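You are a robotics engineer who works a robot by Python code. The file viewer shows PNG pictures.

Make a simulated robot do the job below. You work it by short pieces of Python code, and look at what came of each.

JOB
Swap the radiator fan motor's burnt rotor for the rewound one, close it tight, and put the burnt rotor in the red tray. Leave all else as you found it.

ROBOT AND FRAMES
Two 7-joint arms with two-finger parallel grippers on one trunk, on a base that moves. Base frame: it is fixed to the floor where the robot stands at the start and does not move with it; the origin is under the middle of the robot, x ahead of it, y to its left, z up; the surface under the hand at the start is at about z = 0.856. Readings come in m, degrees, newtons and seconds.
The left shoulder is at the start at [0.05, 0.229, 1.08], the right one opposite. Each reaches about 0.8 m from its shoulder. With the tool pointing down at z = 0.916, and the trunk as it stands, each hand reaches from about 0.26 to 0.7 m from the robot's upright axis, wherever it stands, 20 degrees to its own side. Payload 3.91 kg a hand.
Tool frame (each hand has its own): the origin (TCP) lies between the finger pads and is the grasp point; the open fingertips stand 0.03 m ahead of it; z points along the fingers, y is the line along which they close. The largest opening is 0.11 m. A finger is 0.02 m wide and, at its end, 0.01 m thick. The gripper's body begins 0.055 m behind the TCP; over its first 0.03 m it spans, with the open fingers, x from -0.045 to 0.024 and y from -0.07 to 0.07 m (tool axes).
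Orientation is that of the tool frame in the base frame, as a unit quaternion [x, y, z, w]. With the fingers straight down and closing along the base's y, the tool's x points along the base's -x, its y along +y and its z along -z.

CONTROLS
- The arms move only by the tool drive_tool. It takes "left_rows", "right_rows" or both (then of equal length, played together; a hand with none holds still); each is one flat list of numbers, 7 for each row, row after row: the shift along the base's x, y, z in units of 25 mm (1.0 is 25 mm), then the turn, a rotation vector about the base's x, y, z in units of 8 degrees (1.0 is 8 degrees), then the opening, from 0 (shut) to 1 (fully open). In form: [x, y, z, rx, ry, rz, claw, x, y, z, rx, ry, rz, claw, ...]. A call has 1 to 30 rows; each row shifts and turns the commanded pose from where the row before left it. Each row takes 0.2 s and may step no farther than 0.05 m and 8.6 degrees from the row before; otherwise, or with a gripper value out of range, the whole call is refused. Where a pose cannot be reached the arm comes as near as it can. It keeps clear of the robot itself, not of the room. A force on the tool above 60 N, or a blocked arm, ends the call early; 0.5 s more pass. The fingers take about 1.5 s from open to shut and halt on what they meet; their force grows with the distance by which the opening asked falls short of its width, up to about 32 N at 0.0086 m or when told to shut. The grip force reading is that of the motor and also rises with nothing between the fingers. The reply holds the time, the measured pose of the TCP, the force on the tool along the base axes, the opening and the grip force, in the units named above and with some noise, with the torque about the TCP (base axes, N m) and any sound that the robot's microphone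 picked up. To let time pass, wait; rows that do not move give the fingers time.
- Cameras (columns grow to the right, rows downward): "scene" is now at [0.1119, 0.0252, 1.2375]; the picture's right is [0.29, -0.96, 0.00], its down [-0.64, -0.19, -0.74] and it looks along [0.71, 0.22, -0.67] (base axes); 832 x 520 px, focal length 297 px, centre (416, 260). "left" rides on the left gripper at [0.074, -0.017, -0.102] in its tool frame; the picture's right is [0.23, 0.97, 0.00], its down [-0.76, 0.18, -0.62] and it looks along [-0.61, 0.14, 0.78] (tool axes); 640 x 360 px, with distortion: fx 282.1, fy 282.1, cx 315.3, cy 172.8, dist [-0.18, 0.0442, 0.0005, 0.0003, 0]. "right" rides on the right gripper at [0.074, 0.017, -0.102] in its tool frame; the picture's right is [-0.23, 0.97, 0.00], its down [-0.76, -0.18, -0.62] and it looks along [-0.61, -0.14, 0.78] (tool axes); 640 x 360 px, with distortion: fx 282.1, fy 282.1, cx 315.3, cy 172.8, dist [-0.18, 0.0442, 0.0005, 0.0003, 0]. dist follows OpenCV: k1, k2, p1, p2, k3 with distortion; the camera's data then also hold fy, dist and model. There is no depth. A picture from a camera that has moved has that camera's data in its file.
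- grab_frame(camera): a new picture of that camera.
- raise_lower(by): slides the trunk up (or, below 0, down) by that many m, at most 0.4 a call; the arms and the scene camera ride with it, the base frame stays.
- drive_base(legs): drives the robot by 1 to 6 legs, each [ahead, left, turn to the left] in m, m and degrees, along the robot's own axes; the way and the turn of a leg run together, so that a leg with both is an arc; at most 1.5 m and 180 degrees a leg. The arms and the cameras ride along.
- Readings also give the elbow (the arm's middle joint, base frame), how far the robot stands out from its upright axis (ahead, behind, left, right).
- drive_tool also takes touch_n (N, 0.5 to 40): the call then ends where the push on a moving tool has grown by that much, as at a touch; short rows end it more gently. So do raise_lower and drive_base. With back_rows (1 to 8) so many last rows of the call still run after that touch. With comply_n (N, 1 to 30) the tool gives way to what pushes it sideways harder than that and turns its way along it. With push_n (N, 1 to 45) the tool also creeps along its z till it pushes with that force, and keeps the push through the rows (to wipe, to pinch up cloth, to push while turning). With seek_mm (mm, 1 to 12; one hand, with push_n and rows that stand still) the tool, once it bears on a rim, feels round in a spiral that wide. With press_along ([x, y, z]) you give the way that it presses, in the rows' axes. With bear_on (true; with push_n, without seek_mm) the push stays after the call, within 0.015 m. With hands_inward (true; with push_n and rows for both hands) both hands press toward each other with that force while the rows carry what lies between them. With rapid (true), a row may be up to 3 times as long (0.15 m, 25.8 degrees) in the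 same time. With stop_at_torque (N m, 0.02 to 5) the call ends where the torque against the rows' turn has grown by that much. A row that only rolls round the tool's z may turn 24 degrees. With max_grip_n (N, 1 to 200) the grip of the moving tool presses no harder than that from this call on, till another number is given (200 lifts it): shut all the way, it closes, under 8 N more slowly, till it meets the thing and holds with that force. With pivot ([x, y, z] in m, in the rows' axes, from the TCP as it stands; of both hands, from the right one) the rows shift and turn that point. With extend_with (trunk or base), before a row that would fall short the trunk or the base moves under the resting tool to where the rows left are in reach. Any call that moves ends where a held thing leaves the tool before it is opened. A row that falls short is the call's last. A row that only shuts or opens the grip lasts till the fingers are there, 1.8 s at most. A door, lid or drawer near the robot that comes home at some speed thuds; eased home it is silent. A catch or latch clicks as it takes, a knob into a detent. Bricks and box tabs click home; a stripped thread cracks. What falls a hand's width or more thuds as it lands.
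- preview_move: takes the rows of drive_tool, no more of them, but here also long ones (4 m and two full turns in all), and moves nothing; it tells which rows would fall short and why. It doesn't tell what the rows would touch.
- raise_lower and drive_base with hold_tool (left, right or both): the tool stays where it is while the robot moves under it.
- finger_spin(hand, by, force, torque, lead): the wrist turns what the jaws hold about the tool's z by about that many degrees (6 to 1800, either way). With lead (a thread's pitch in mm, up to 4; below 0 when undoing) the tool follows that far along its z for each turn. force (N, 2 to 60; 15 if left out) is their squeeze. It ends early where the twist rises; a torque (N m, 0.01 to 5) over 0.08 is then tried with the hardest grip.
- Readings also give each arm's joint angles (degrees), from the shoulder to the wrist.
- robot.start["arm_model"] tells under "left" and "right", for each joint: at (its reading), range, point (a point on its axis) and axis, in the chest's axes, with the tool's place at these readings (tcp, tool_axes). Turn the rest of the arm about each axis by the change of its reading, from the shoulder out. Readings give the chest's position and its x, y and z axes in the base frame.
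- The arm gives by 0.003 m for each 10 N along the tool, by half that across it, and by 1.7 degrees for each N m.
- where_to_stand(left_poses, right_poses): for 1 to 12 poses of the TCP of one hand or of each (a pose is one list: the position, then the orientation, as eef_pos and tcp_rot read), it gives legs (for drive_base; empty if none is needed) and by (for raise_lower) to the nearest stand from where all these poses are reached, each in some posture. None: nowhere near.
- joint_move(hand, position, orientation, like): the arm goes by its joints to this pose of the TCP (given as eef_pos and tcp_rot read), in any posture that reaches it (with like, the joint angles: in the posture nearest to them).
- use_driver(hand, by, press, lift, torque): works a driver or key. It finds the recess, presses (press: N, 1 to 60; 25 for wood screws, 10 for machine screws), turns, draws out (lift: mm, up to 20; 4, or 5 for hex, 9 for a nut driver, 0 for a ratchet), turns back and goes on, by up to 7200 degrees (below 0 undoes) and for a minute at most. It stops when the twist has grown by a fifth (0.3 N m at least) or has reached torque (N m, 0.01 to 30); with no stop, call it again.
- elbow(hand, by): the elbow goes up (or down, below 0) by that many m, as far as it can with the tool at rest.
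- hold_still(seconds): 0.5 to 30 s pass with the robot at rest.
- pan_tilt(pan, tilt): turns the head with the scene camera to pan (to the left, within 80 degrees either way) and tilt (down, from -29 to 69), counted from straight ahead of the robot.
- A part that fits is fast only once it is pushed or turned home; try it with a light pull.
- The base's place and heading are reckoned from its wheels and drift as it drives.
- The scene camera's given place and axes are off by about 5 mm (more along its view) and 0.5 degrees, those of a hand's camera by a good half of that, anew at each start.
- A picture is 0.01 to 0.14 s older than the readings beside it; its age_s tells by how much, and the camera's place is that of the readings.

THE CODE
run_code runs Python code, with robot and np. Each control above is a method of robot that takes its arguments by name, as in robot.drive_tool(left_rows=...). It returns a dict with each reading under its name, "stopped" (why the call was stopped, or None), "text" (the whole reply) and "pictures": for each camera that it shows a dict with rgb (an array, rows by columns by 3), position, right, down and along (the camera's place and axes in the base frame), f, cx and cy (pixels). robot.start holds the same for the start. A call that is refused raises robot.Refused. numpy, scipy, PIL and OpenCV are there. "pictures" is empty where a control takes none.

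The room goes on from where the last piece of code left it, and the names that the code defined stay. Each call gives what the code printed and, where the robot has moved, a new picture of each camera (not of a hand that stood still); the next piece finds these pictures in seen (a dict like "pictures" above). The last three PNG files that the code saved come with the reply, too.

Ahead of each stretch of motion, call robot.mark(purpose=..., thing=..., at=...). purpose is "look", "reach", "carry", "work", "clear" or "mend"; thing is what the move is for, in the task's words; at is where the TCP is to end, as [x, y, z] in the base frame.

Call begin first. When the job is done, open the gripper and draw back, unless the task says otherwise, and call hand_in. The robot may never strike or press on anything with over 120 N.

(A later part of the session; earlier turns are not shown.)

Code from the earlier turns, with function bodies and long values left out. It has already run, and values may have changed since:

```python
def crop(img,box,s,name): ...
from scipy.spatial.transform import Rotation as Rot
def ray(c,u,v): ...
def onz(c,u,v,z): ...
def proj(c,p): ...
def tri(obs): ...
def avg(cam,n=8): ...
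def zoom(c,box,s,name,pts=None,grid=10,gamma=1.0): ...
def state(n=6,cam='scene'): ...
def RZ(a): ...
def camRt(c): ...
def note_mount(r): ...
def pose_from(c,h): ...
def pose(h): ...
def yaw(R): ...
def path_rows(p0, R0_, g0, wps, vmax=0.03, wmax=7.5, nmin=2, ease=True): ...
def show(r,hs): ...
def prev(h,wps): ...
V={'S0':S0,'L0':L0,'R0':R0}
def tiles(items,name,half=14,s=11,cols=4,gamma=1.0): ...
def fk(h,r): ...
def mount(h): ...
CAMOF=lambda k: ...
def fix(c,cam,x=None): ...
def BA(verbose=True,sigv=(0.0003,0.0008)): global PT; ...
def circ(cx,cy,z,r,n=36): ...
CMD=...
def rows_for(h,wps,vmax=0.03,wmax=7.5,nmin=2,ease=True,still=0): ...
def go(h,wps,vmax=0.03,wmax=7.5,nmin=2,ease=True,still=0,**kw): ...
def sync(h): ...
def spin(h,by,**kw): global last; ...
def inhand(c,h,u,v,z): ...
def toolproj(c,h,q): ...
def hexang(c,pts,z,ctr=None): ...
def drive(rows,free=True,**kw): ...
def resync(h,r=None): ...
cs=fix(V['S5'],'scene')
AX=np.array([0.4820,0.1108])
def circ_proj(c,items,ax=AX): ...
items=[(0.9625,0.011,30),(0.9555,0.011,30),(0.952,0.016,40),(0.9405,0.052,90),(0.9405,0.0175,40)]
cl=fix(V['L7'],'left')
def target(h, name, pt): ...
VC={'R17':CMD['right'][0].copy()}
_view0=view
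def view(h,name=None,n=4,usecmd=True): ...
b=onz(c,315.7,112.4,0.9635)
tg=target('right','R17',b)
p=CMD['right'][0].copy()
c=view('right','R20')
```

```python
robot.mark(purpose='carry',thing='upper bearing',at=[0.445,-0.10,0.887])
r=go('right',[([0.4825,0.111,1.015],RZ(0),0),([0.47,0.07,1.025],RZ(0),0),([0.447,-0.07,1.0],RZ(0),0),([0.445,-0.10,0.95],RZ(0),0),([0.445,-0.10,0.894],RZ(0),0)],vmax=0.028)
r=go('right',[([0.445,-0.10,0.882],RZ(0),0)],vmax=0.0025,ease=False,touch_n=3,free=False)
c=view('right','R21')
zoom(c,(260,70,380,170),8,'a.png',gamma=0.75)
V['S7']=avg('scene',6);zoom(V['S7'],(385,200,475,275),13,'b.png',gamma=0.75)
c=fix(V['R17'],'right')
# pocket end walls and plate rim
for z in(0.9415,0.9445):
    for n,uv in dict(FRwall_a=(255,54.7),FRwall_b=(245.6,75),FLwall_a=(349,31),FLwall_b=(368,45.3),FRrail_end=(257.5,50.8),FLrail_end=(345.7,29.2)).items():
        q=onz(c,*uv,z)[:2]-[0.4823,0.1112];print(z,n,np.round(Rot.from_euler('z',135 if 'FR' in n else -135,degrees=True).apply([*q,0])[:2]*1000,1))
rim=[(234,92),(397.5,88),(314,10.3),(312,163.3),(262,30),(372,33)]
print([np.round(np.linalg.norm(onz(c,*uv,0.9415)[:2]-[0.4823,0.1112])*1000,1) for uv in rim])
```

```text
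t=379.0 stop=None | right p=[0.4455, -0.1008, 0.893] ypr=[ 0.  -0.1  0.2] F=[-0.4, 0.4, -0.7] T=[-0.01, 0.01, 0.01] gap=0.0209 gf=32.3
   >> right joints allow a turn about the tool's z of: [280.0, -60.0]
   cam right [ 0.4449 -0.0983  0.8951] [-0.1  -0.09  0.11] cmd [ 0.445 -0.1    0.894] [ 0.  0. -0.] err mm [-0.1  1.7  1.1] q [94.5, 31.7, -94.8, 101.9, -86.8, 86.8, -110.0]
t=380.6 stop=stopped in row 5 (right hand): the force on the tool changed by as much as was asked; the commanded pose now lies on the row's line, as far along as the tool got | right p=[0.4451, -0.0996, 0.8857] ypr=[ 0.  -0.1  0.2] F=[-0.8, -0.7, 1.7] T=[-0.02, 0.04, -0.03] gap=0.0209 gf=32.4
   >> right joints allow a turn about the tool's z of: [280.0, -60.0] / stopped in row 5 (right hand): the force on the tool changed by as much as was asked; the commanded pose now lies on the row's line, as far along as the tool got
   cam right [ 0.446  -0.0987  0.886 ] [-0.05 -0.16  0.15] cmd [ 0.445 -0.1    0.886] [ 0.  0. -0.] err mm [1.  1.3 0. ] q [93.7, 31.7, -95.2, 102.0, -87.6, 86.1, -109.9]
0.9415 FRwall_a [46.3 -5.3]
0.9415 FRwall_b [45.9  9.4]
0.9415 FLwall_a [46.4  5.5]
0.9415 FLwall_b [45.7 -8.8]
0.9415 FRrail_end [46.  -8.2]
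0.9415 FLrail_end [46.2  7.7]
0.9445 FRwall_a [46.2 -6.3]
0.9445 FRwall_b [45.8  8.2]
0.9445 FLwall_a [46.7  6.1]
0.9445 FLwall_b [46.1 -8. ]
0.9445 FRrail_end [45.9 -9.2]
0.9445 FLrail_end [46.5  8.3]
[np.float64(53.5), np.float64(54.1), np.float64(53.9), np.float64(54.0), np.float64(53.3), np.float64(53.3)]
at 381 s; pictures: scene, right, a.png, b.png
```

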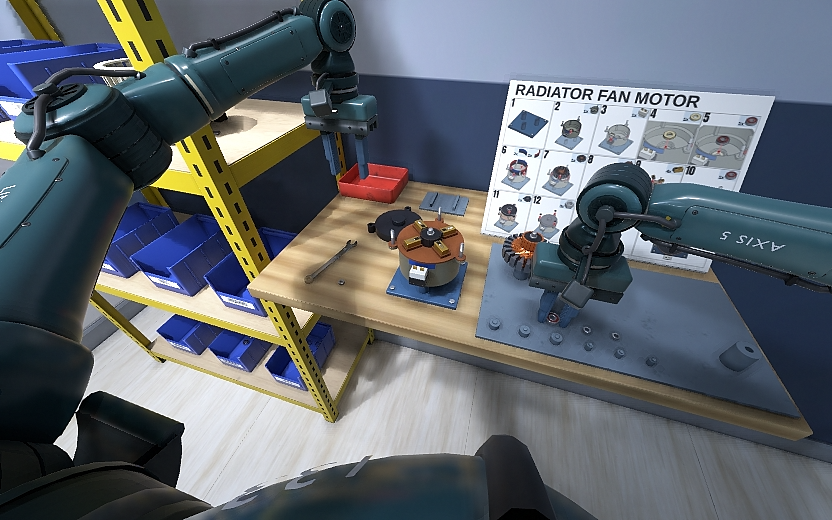

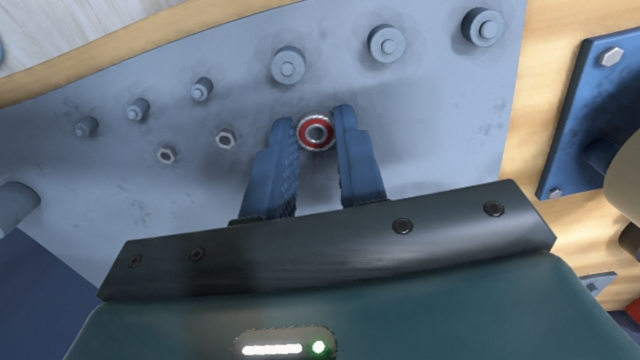

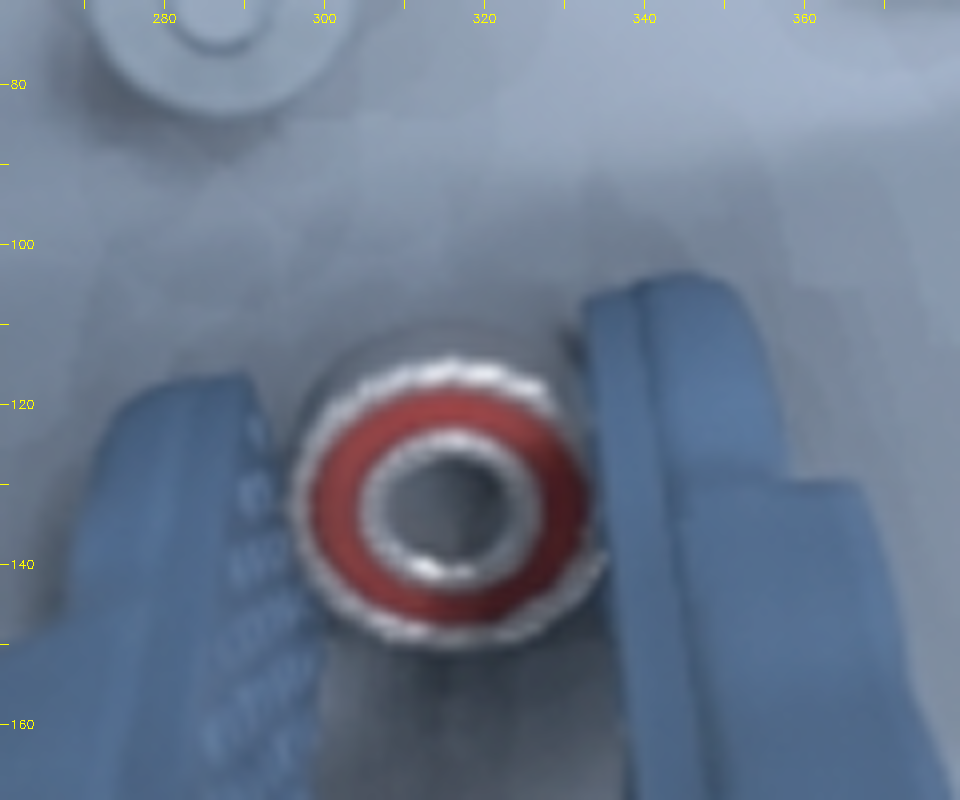

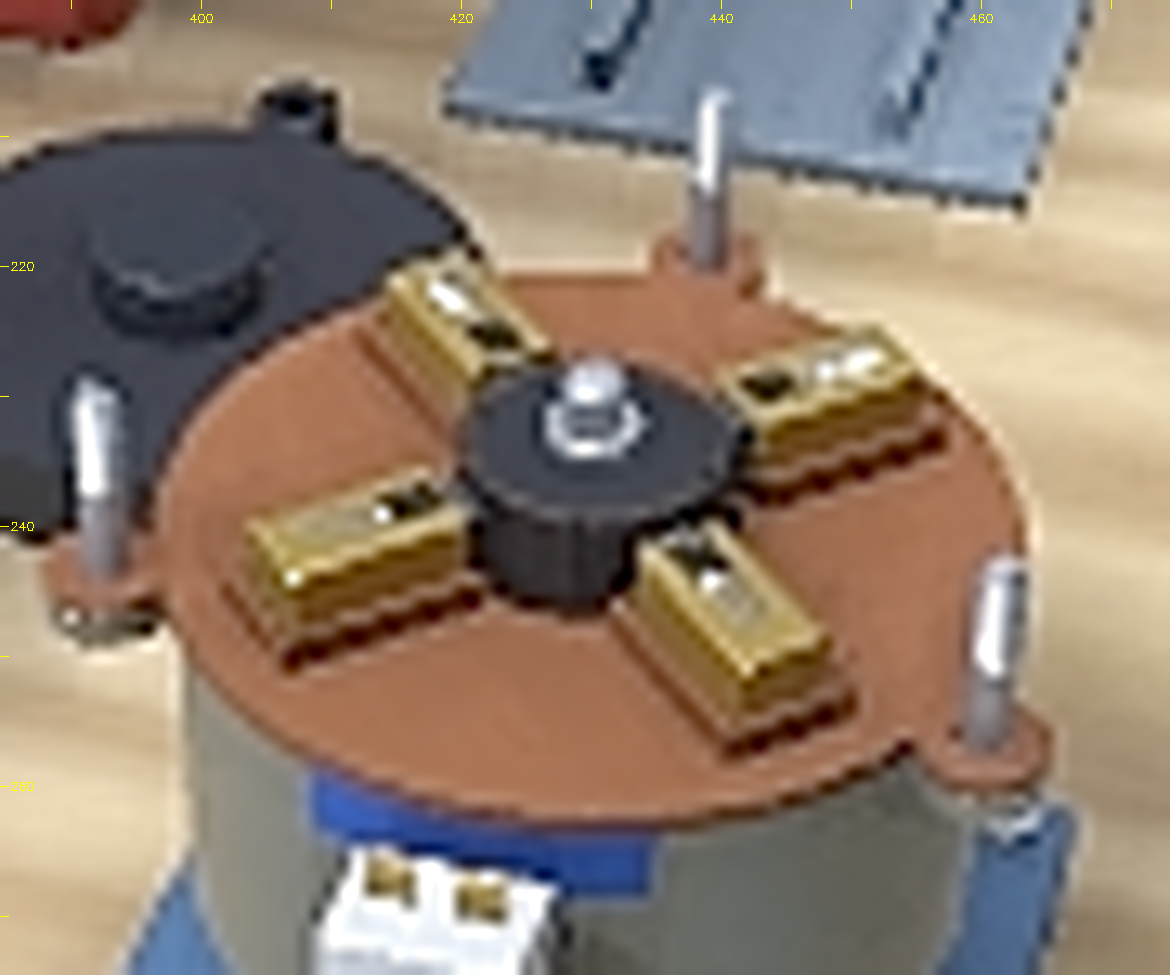

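```python
robot.mark(purpose='clear',thing='upper bearing',at=[0.445,-0.10,0.93])
r=drive({'right':[[0,0,0,0,0,0,0.29]]},free=False)
c=view('right','R22');BRG1=CMD['right'][0].copy()
zoom(c,(260,70,380,170),6,'b.png',gamma=0.75)
robot.mark(purpose='reach',thing='brush plate',at=[0.4824,0.1111,0.972])
r=go('right',[([0.445,-0.10,0.93],RZ(0),0.29),([0.447,-0.08,1.0],RZ(-5),0.45),([0.465,0.03,1.03],RZ(-30),0.8),([0.4824,0.1111,1.025],RZ(-45),0.91),([0.4824,0.1111,1.002],RZ(-45),0.91)],vmax=0.027)
c=view('right','R23',6)
AX=np.array([0.4824,0.1112])
def pk(a,r0,w,z,ax=None):
    ax=AX if ax is None else ax
    return np.r_[ax,0]+Rot.from_euler('z',a,degrees=True).apply([r0,w,z])
pts=np.vstack([circ(*AX,0.9415,0.054,90),[pk(a,0.0463,w,0.9445) for a in(45,135,225,315) for w in(-0.008,0,0.008)],[[*AX,0.9635]]])
zoom(c,(190,0,450,200),5,'a.png',pts=proj(c,pts),gamma=0.75)
```

```text
t=381.2 stop=None | right p=[0.4451, -0.0996, 0.8858] ypr=[ 0.  -0.1  0.2] F=[0.1, 0.1, -0.4] T=[-0.02, -0.05, -0.01] gap=0.0318 gf=0.1
   >> right joints allow a turn about the tool's z of: [280.0, -60.0]
   cam right [ 0.4459 -0.0987  0.8859] [-0.05 -0.15  0.14] cmd [ 0.445 -0.1    0.886] [ 0.  0. -0.] err mm [ 0.9  1.3 -0. ] q [93.7, 31.7, -95.2, 102.0, -87.6, 86.1, -109.9]
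t=384.9 stop=None | right p=[0.4829, 0.1116, 1.0011] ypr=[-45.   -0.1   0.1] F=[0.0, 0.1, 0.2] T=[0.03, 0.0, -0.02] gap=0.1009 gf=0.0
   >> right joints allow a turn about the tool's z of: [250.0, -100.0]
   cam right [0.4829 0.1109 1.0024] [-44.94  -0.35   0.02] cmd [0.4824 0.1111 1.002 ] [-45.   0.  -0.] err mm [ 0.5 -0.2  0.4] q [105.5, -10.4, -91.5, 54.7, -75.3, 95.1, -69.4]
at 385 s; pictures: scene, right, b.png, a.png
```

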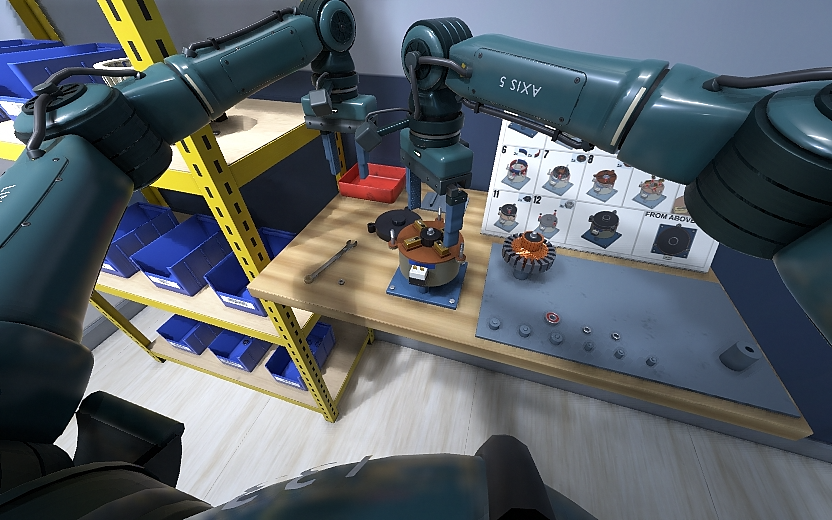

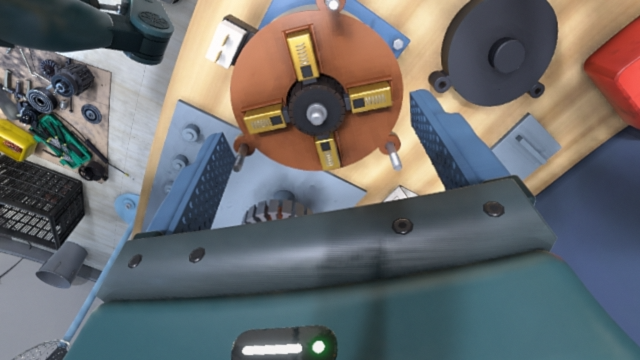

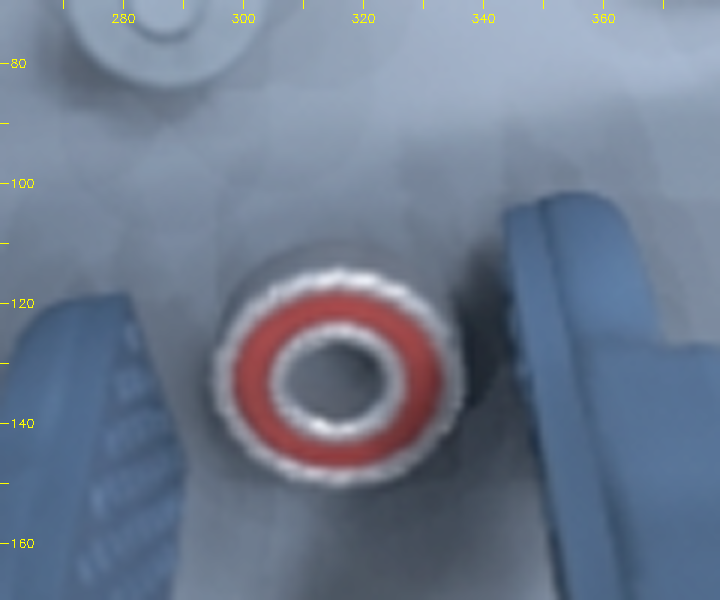

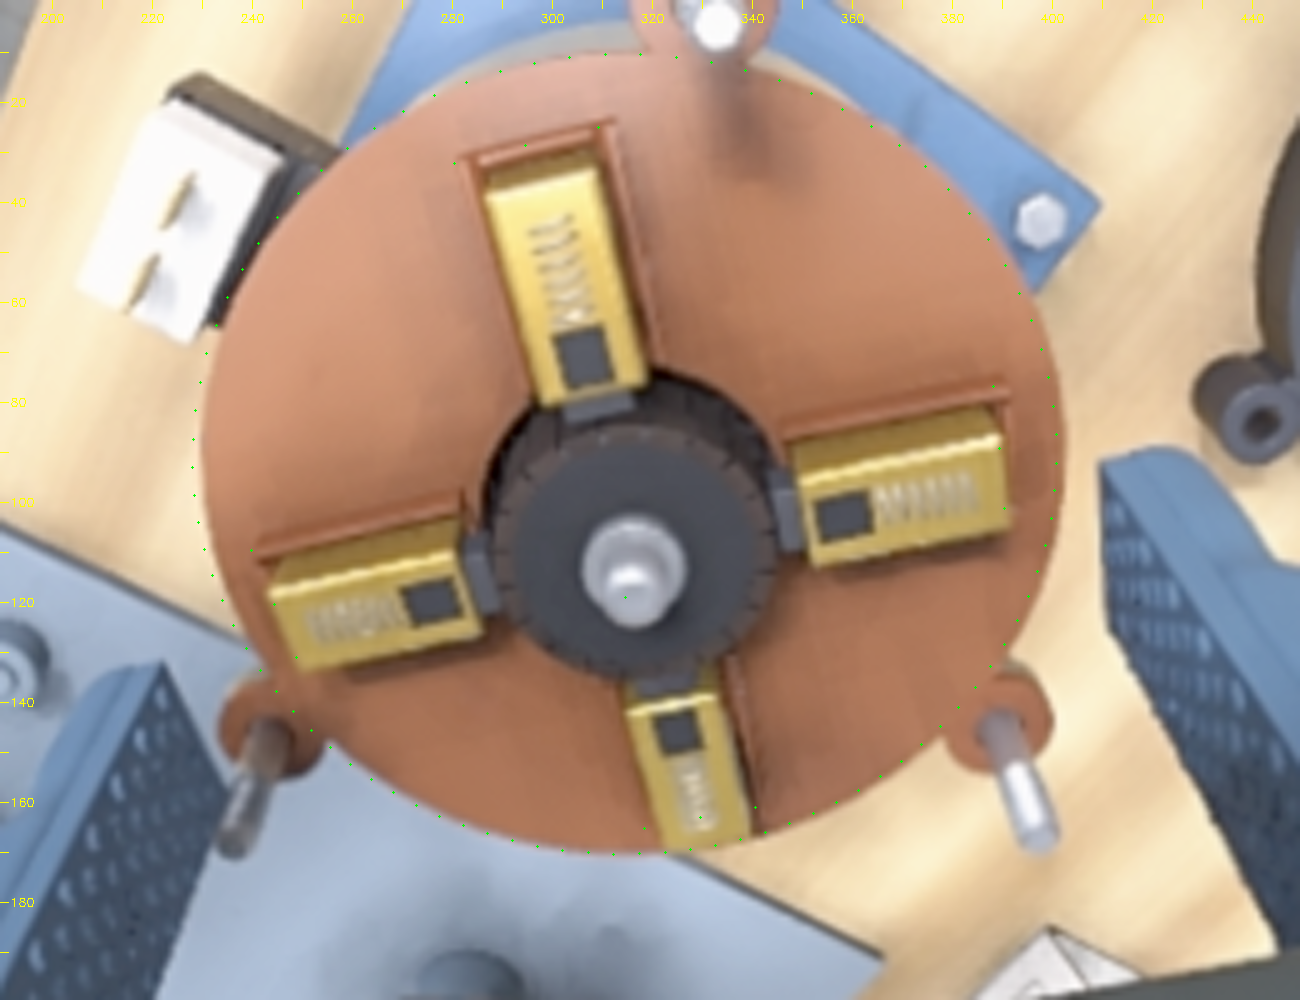

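```python
tg=target('right','R23',[0.4829,0.1117,0.97]);print(tg)
r=go('right',[([tg[0],tg[1],0.978],RZ(-45),0.9)],vmax=0.01,touch_n=5)
r=go('right',[([tg[0],tg[1],0.967],RZ(-45),0.9)],vmax=0.002,ease=False,touch_n=3,free=False)
c=view('right','R24',4)
zoom(c,(180,0,450,210),5,'a.png',gamma=0.75)
V['S8']=avg('scene',4);zoom(V['S8'],(385,200,475,275),12,'b.png',gamma=0.75)
```

```text
[0.4827 0.1116 0.9701]
t=386.3 stop=None | right p=[0.4815, 0.1105, 0.9786] ypr=[-44.9  -0.4  -0. ] F=[0.3, 0.7, -0.7] T=[0.01, 0.02, -0.01] gap=0.0994 gf=0.1
   >> right joints allow a turn about the tool's z of: [250.0, -100.0]
   cam right [0.4836 0.1097 0.9796] [-44.87  -0.3   -0.03] cmd [0.4827 0.1116 0.978 ] [-45.   0.  -0.] err mm [ 0.8 -2.   1.6] q [103.4, -9.8, -92.7, 56.6, -76.4, 93.0, -68.7]
t=387.9 stop=stopped in row 6 (right hand): the force on the tool changed by as much as was asked; the commanded pose now lies on the row's line, as far along as the tool got | right p=[0.4816, 0.1111, 0.9706] ypr=[-44.9  -0.2  -0.1] F=[0.1, 0.0, 0.8] T=[0.0, 0.05, 0.01] gap=0.0994 gf=0.1
   >> right joints allow a turn about the tool's z of: [250.0, -100.0] / stopped in row 6 (right hand): the force on the tool changed by as much as was asked; the commanded pose now lies on the row's line, as far along as the tool got
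   cam right [0.4825 0.1106 0.9716] [-44.97  -0.24  -0.05] cmd [0.4827 0.1115 0.9716] [-45.   0.  -0.] err mm [-0.2 -0.9  0. ] q [102.6, -9.9, -93.1, 56.9, -76.9, 92.3, -68.4]
at 388 s; pictures: scene, right, a.png, b.png
```

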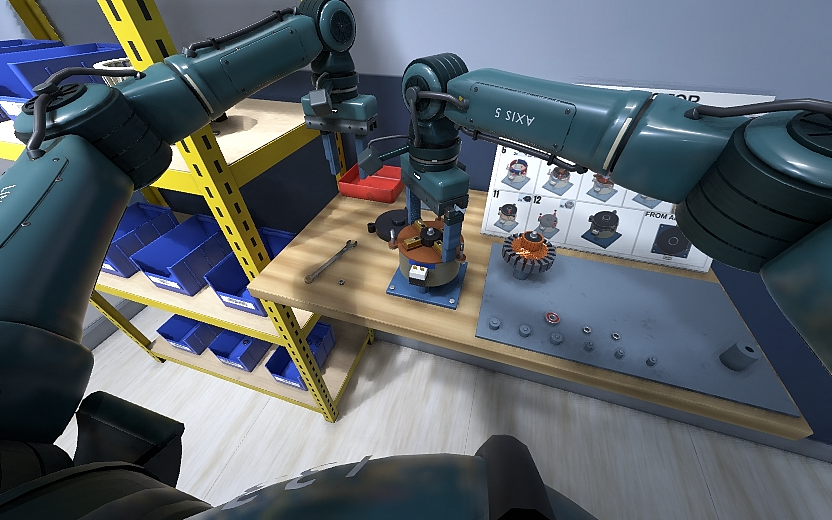

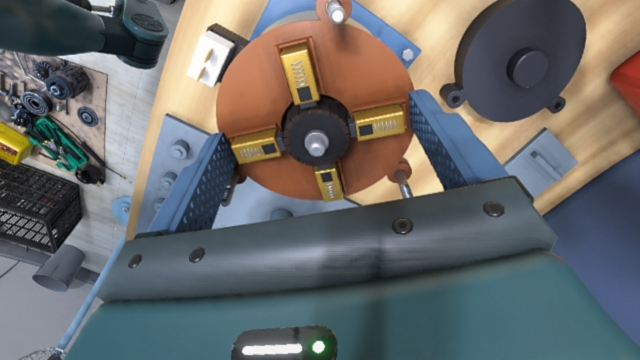

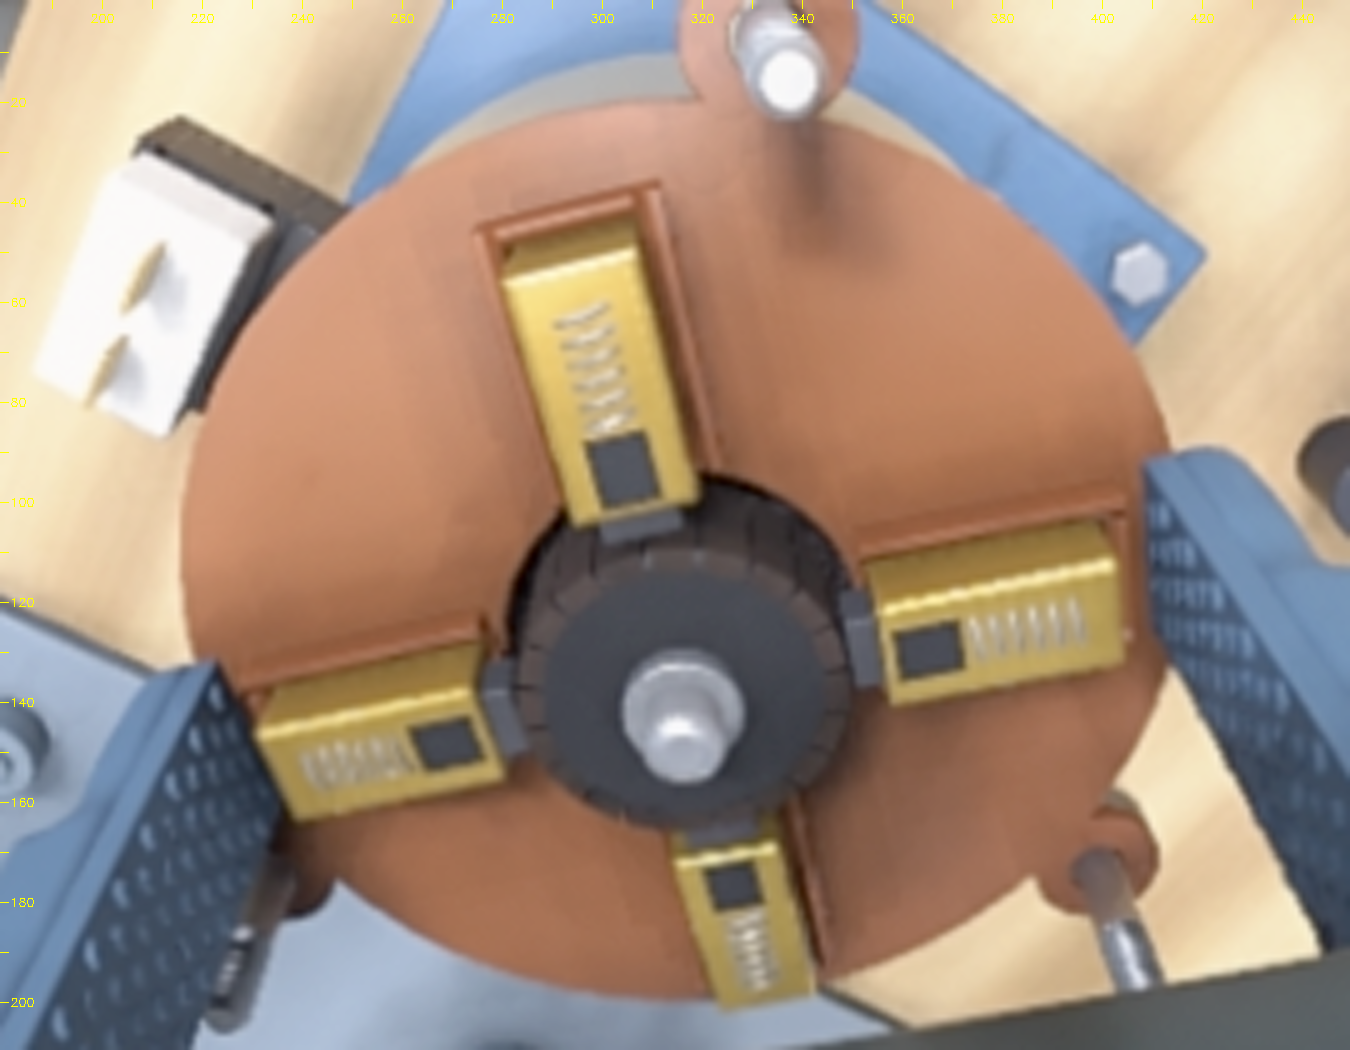

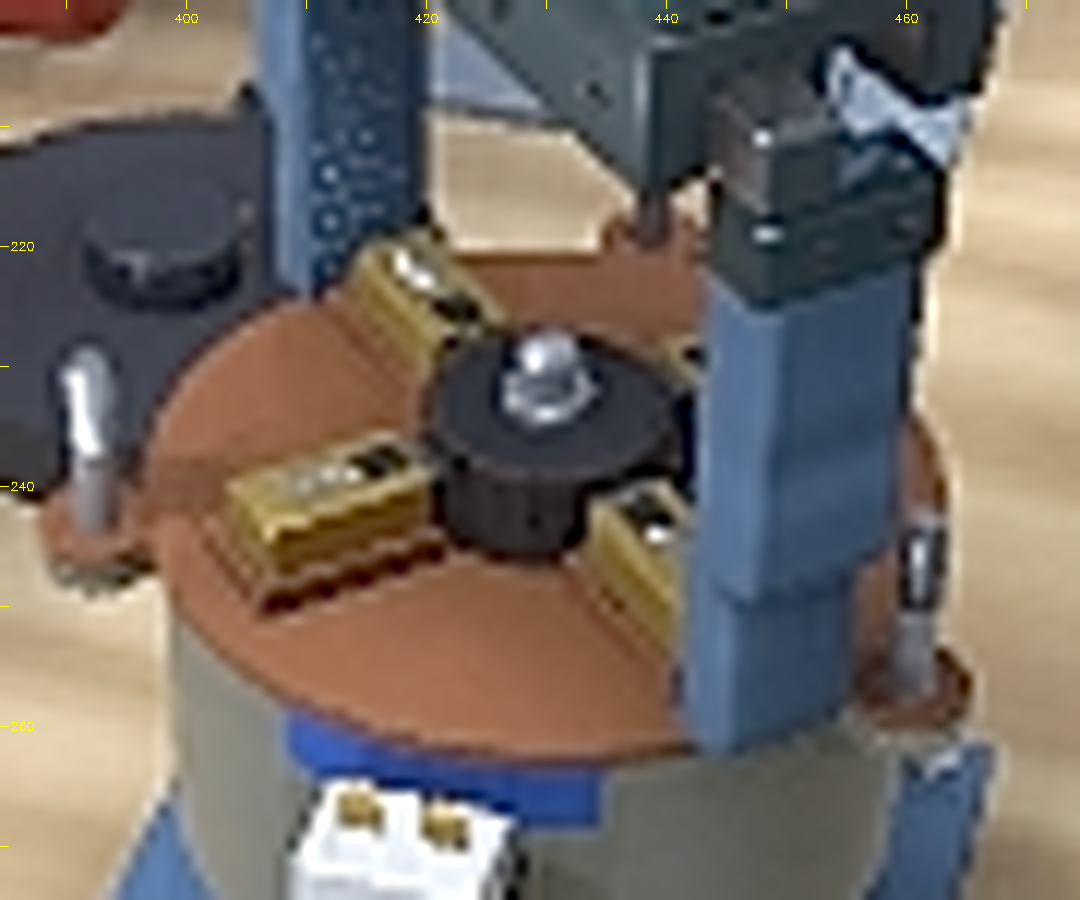

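```python
r=drive({'right':[[0,0,0,0,0,0,0.0895/0.11]]*2},free=False)
if r['right_finger_gap']>0.0905 and r['right_finger_force']>4:
    r=drive({'right':[[0,0,0,0,0,0,0.7]]*2},free=False)
c=view('right','R25',6);PL0=[CMD['right'][0].copy(),CMD['right'][1]]
zoom(c,(180,0,450,210),5,'a.png',gamma=0.75)
```

```text
t=388.7 stop=None | right p=[0.4816, 0.111, 0.9707] ypr=[-44.9  -0.3   0. ] F=[-0.3, -0.9, -0.2] T=[0.0, -0.02, 0.0] gap=0.0943 gf=18.9
   >> right joints allow a turn about the tool's z of: [250.0, -100.0]
   cam right [0.4825 0.1106 0.9717] [-44.98  -0.21  -0.04] cmd [0.4827 0.1115 0.9716] [-45.   0.  -0.] err mm [-0.2 -0.9  0.1] q [102.6, -9.9, -93.1, 56.9, -76.8, 92.3, -68.4]
t=389.3 stop=None | right p=[0.4816, 0.1111, 0.9707] ypr=[-44.9  -0.3   0. ] F=[0.1, -0.3, -0.1] T=[-0.03, 0.05, 0.02] gap=0.0943 gf=31.2
   >> right joints allow a turn about the tool's z of: [250.0, -100.0]
   cam right [0.4825 0.1105 0.9717] [-44.96  -0.22  -0.03] cmd [0.4827 0.1115 0.9716] [-45.   0.  -0.] err mm [-0.2 -1.   0.1] q [102.6, -9.8, -93.1, 56.9, -76.9, 92.3, -68.4]
at 389 s; pictures: scene, right, a.png
```

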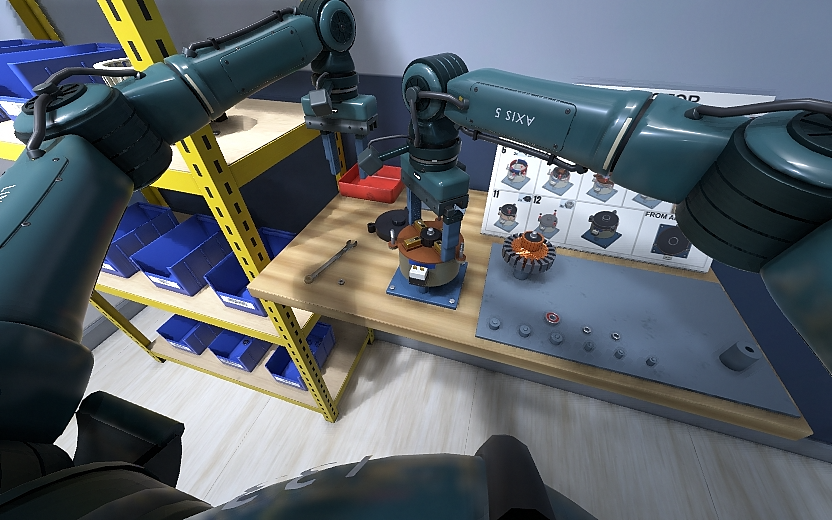

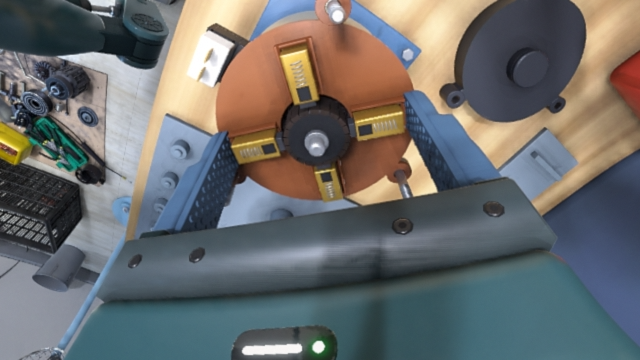

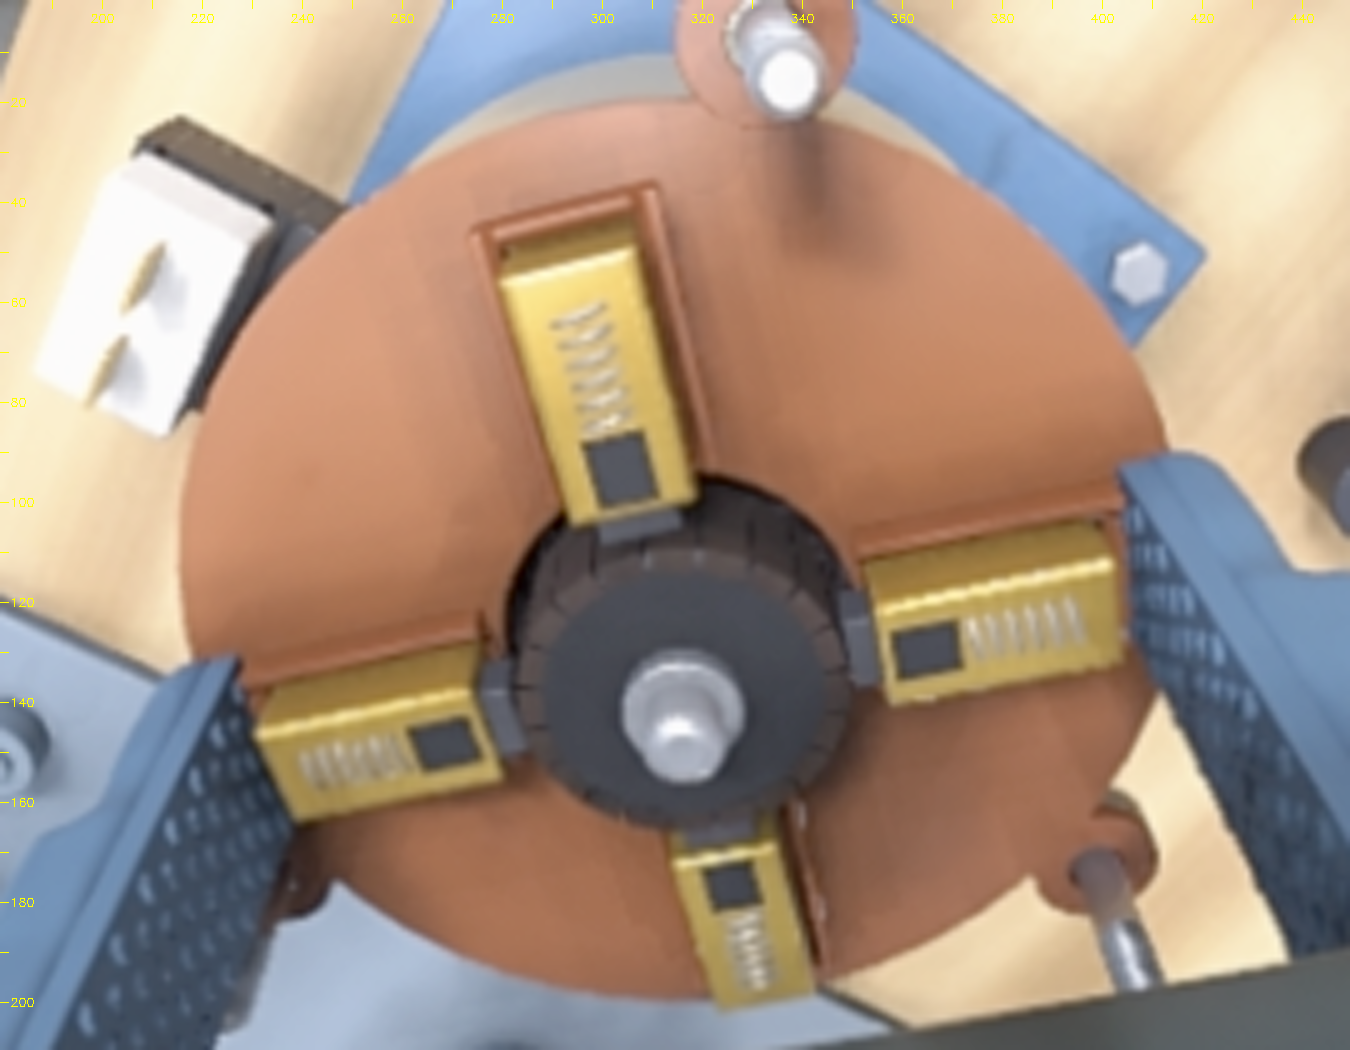

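```python
robot.mark(purpose='work',thing='brush plate',at=[0.4827,0.1115,1.01])
p=CMD['right'][0].copy()
r=go('right',[(p+[0,0,0.012],None,0.7)],vmax=0.002,ease=False,touch_n=6,free=False)
c=view('right','R26',4)
zoom(c,(180,0,450,210),5,'a.png',gamma=0.75)
if not r['stopped']:
    r=go('right',[(p+[0,0,0.034],None,0.7)],vmax=0.004,ease=False,touch_n=6,free=False)
    c=view('right','R27',6)
    zoom(c,(180,0,450,210),5,'b.png',gamma=0.75)
V['S9']=avg('scene',4);zoom(V['S9'],(380,190,480,285),10,'c.png',gamma=0.75)
```

```text
t=391.2 stop=None | right p=[0.4817, 0.1097, 0.9839] ypr=[-44.9  -0.3   0. ] F=[-0.5, -0.5, -1.5] T=[-0.03, 0.01, 0.02] gap=0.0943 gf=31.0
   >> right joints allow a turn about the tool's z of: [250.0, -100.0]
   cam right [0.4828 0.1113 0.9851] [-44.97  -0.21  -0.02] cmd [0.4827 0.1115 0.9836] [-45.   0.  -0.] err mm [ 0.1 -0.1  1.5] q [103.8, -10.1, -92.3, 56.1, -76.2, 93.6, -68.8]
t=392.9 stop=None | right p=[0.4815, 0.1117, 1.0074] ypr=[-44.9  -0.3   0. ] F=[0.3, 0.3, -1.0] T=[-0.03, 0.01, -0.01] gap=0.0943 gf=31.1
   >> right joints allow a turn about the tool's z of: [250.0, -100.0]
   cam right [0.4824 0.1116 1.0091] [-44.96  -0.18  -0.01] cmd [0.4827 0.1115 1.0056] [-45.   0.  -0.] err mm [-0.4  0.1  3.5] q [105.8, -10.9, -91.0, 53.6, -75.2, 95.9, -69.9]
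at 393 s; pictures: scene, right, a.png, b.png, c.png
```

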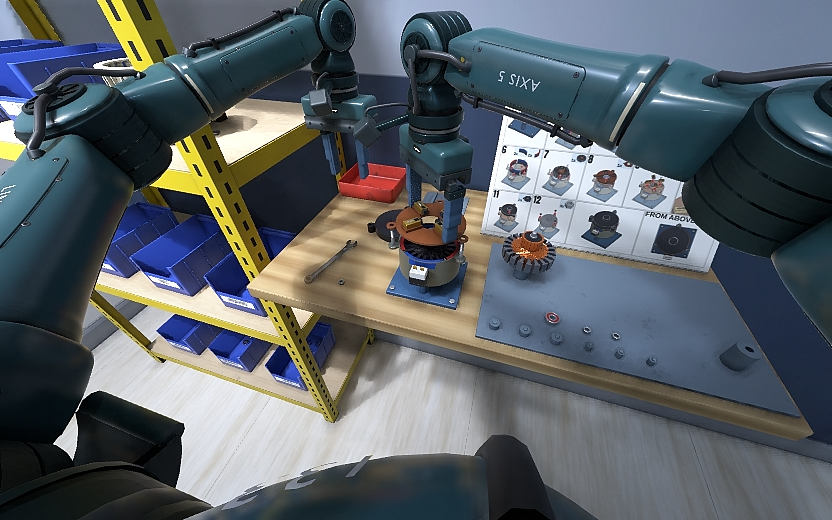

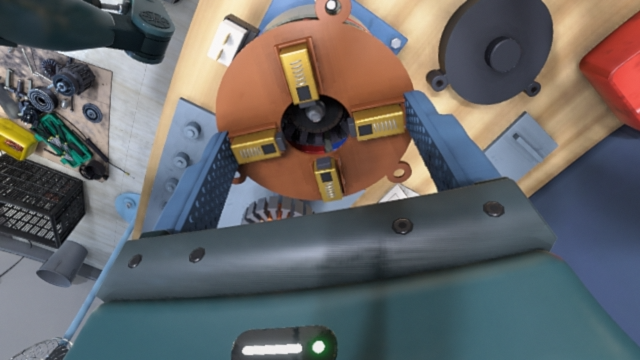

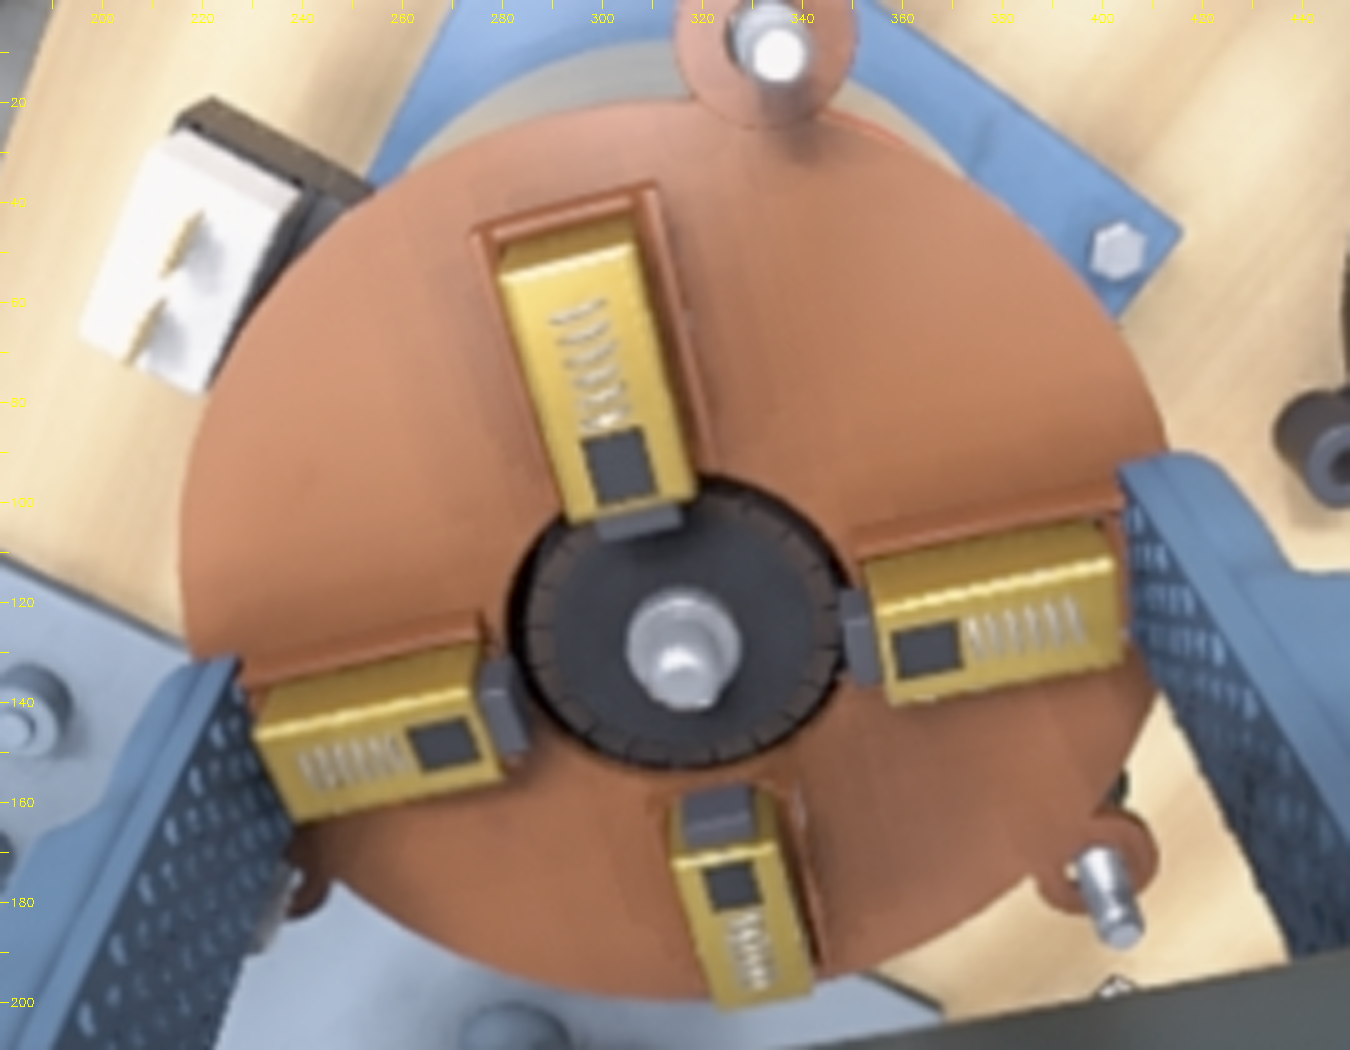

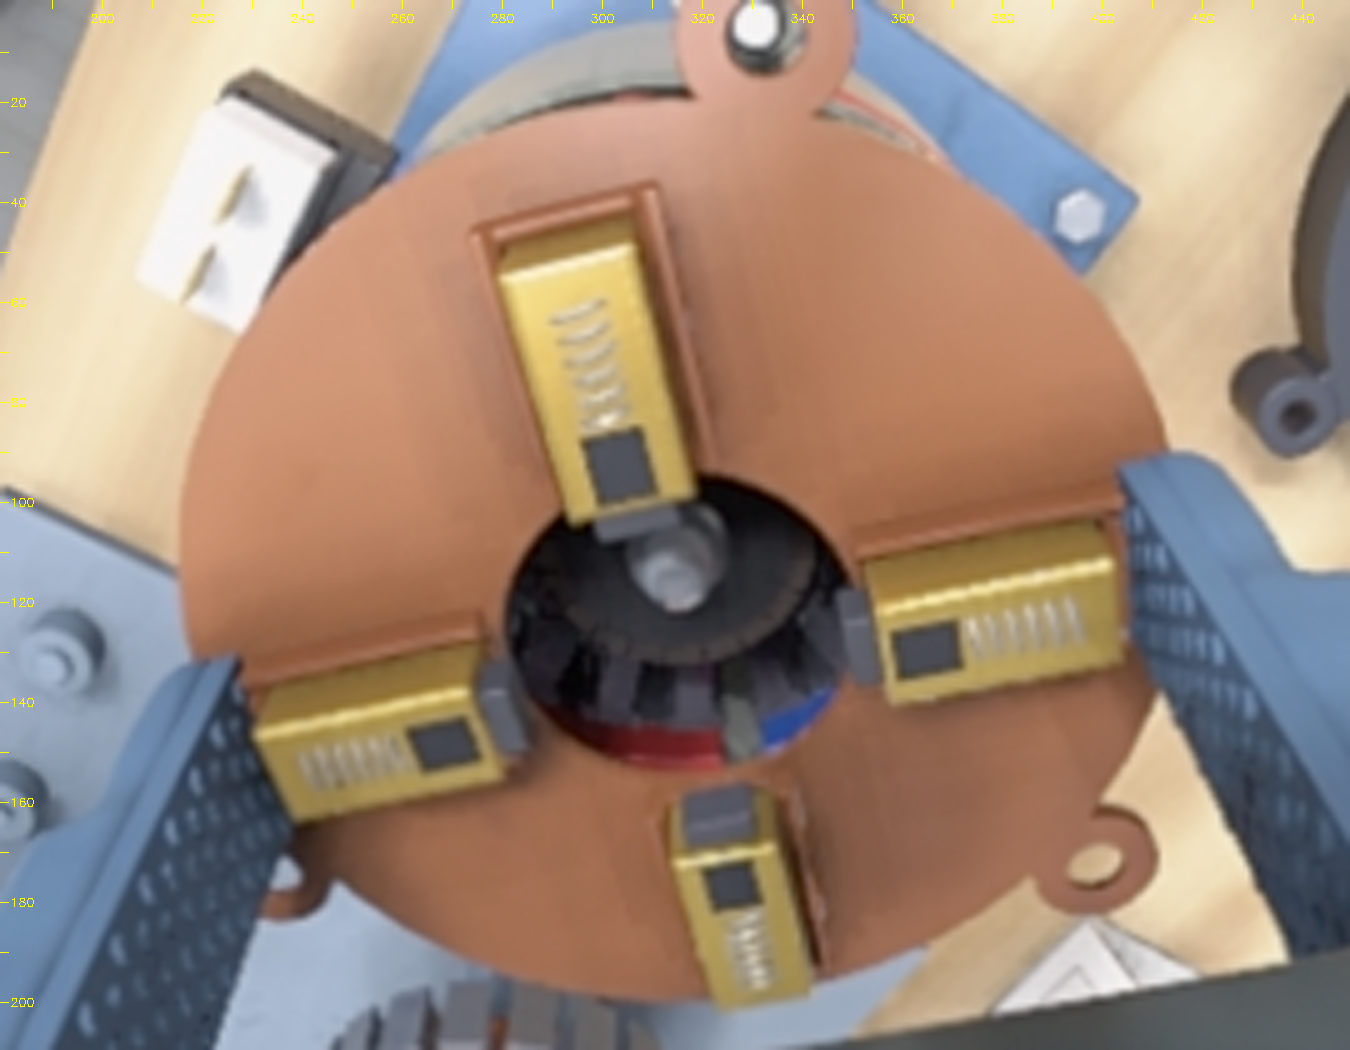

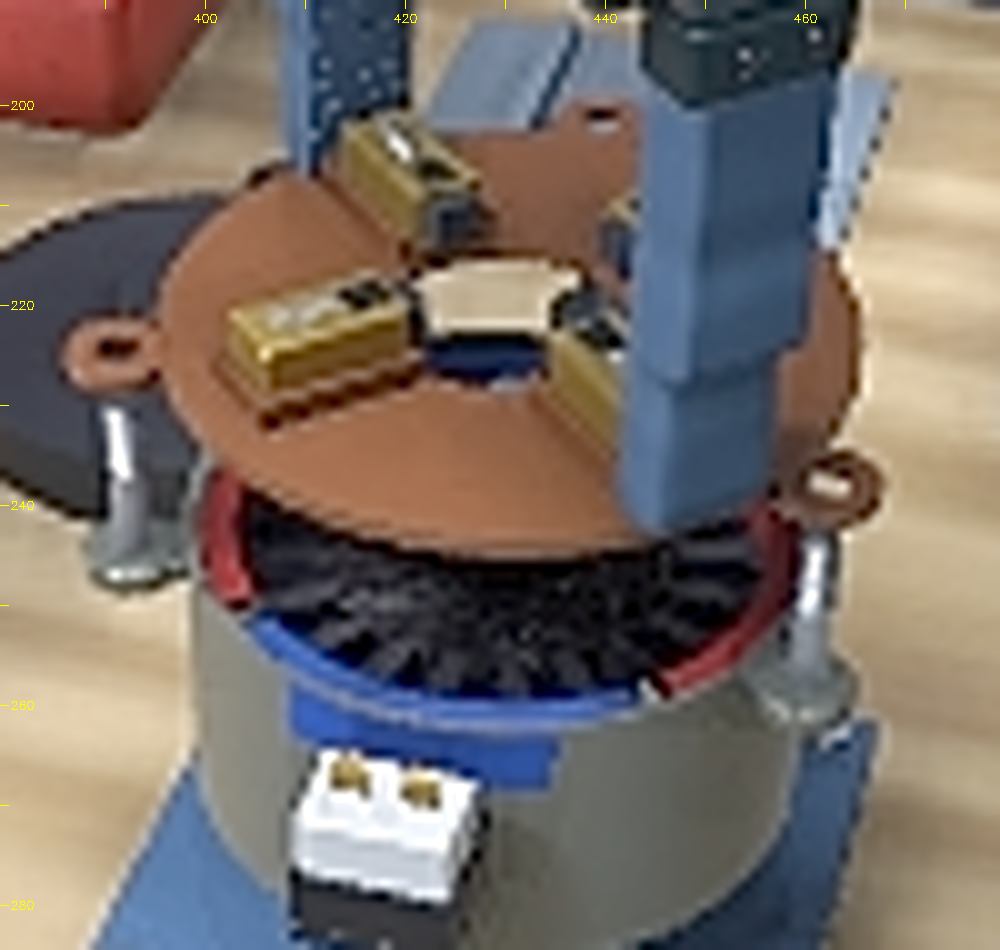

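```python
robot.mark(purpose='carry',thing='brush plate',at=[0.47,-0.28,1.0])
rr=rows_for('right',[([0.4827,0.1095,1.018],RZ(-45),0.7),([0.478,0.06,1.027],RZ(-45),0.7),([0.47,-0.15,1.022],RZ(-45),0.7),([0.47,-0.28,1.0],RZ(-45),0.7)],vmax=0.022)
# gentle start and end for the loose holders
def soften(rows):
    a=np.array(rows[0]);b=np.array(rows[-1])
    f=lambda v,k:list(v[:6]*k)+[v[6]]
    return [f(a,0.35),f(a,0.65)]+rows[1:-1]+[f(b,0.65),f(b,0.35)]
rr=soften(rr)
rl=rows_for('left',[([0.52,0.19,1.03],RZ(0),0.42),([0.4824,0.1108,1.025],RZ(0),0.42),([0.4824,0.1108,1.0],RZ(0),0.42)],vmax=0.024)
print(len(rr),len(rl))
rl=[[0]*6+[0.42]]*(len(rr)-len(rl))+rl
robot.mark(purpose='reach',thing='burnt rotor',at=[0.4824,0.1108,0.972])
r=drive({'right':rr,'left':rl})
c=view('left','L14',6);c2=view('right','R28',3)
zoom(c,(200,10,450,200),5.2,'a.png',gamma=0.55)
zoom(c2,(180,0,450,210),4,'b.png',gamma=0.75)
V['S10']=avg('scene',4);zoom(V['S10'],(385,205,565,300),7,'c.png',gamma=0.6)
```

```text
22 11
t=397.8 stop=None | right p=[0.4691, -0.2803, 1.0002] ypr=[-44.9  -0.3   0. ] F=[-0.6, 0.1, -0.9] T=[0.01, -0.02, 0.0] gap=0.0943 gf=31.0 | left p=[0.4813, 0.1121, 0.9992] ypr=[0.3 0.2 0.1] F=[0.5, 0.0, 0.2] T=[0.04, -0.03, 0.02] gap=0.0469 gf=0.0
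   >> left joints allow a turn about the tool's z of: [230.0, -110.0] / right joints allow a turn about the tool's z of: [260.0, -80.0]
   cam right [ 0.4705 -0.2804  1.0015] [-44.94  -0.15  -0.05] cmd [ 0.47 -0.28  1.  ] [-45.   0.  -0.] err mm [ 0.5 -0.4  1.5] q [104.8, 54.0, -90.0, 96.5, -80.0, 100.8, -91.7]
   cam left [0.4812 0.1109 1.0001] [ 0.39  0.1  -0.13] cmd [0.4824 0.1108 1.    ] [ 0.  0. -0.] err mm [-1.2  0.1  0.1] q [100.0, 29.0, -84.3, 89.8, 99.0, -100.7, 62.3]
at 398 s; pictures: scene, right, left, a.png, b.png, c.png
```

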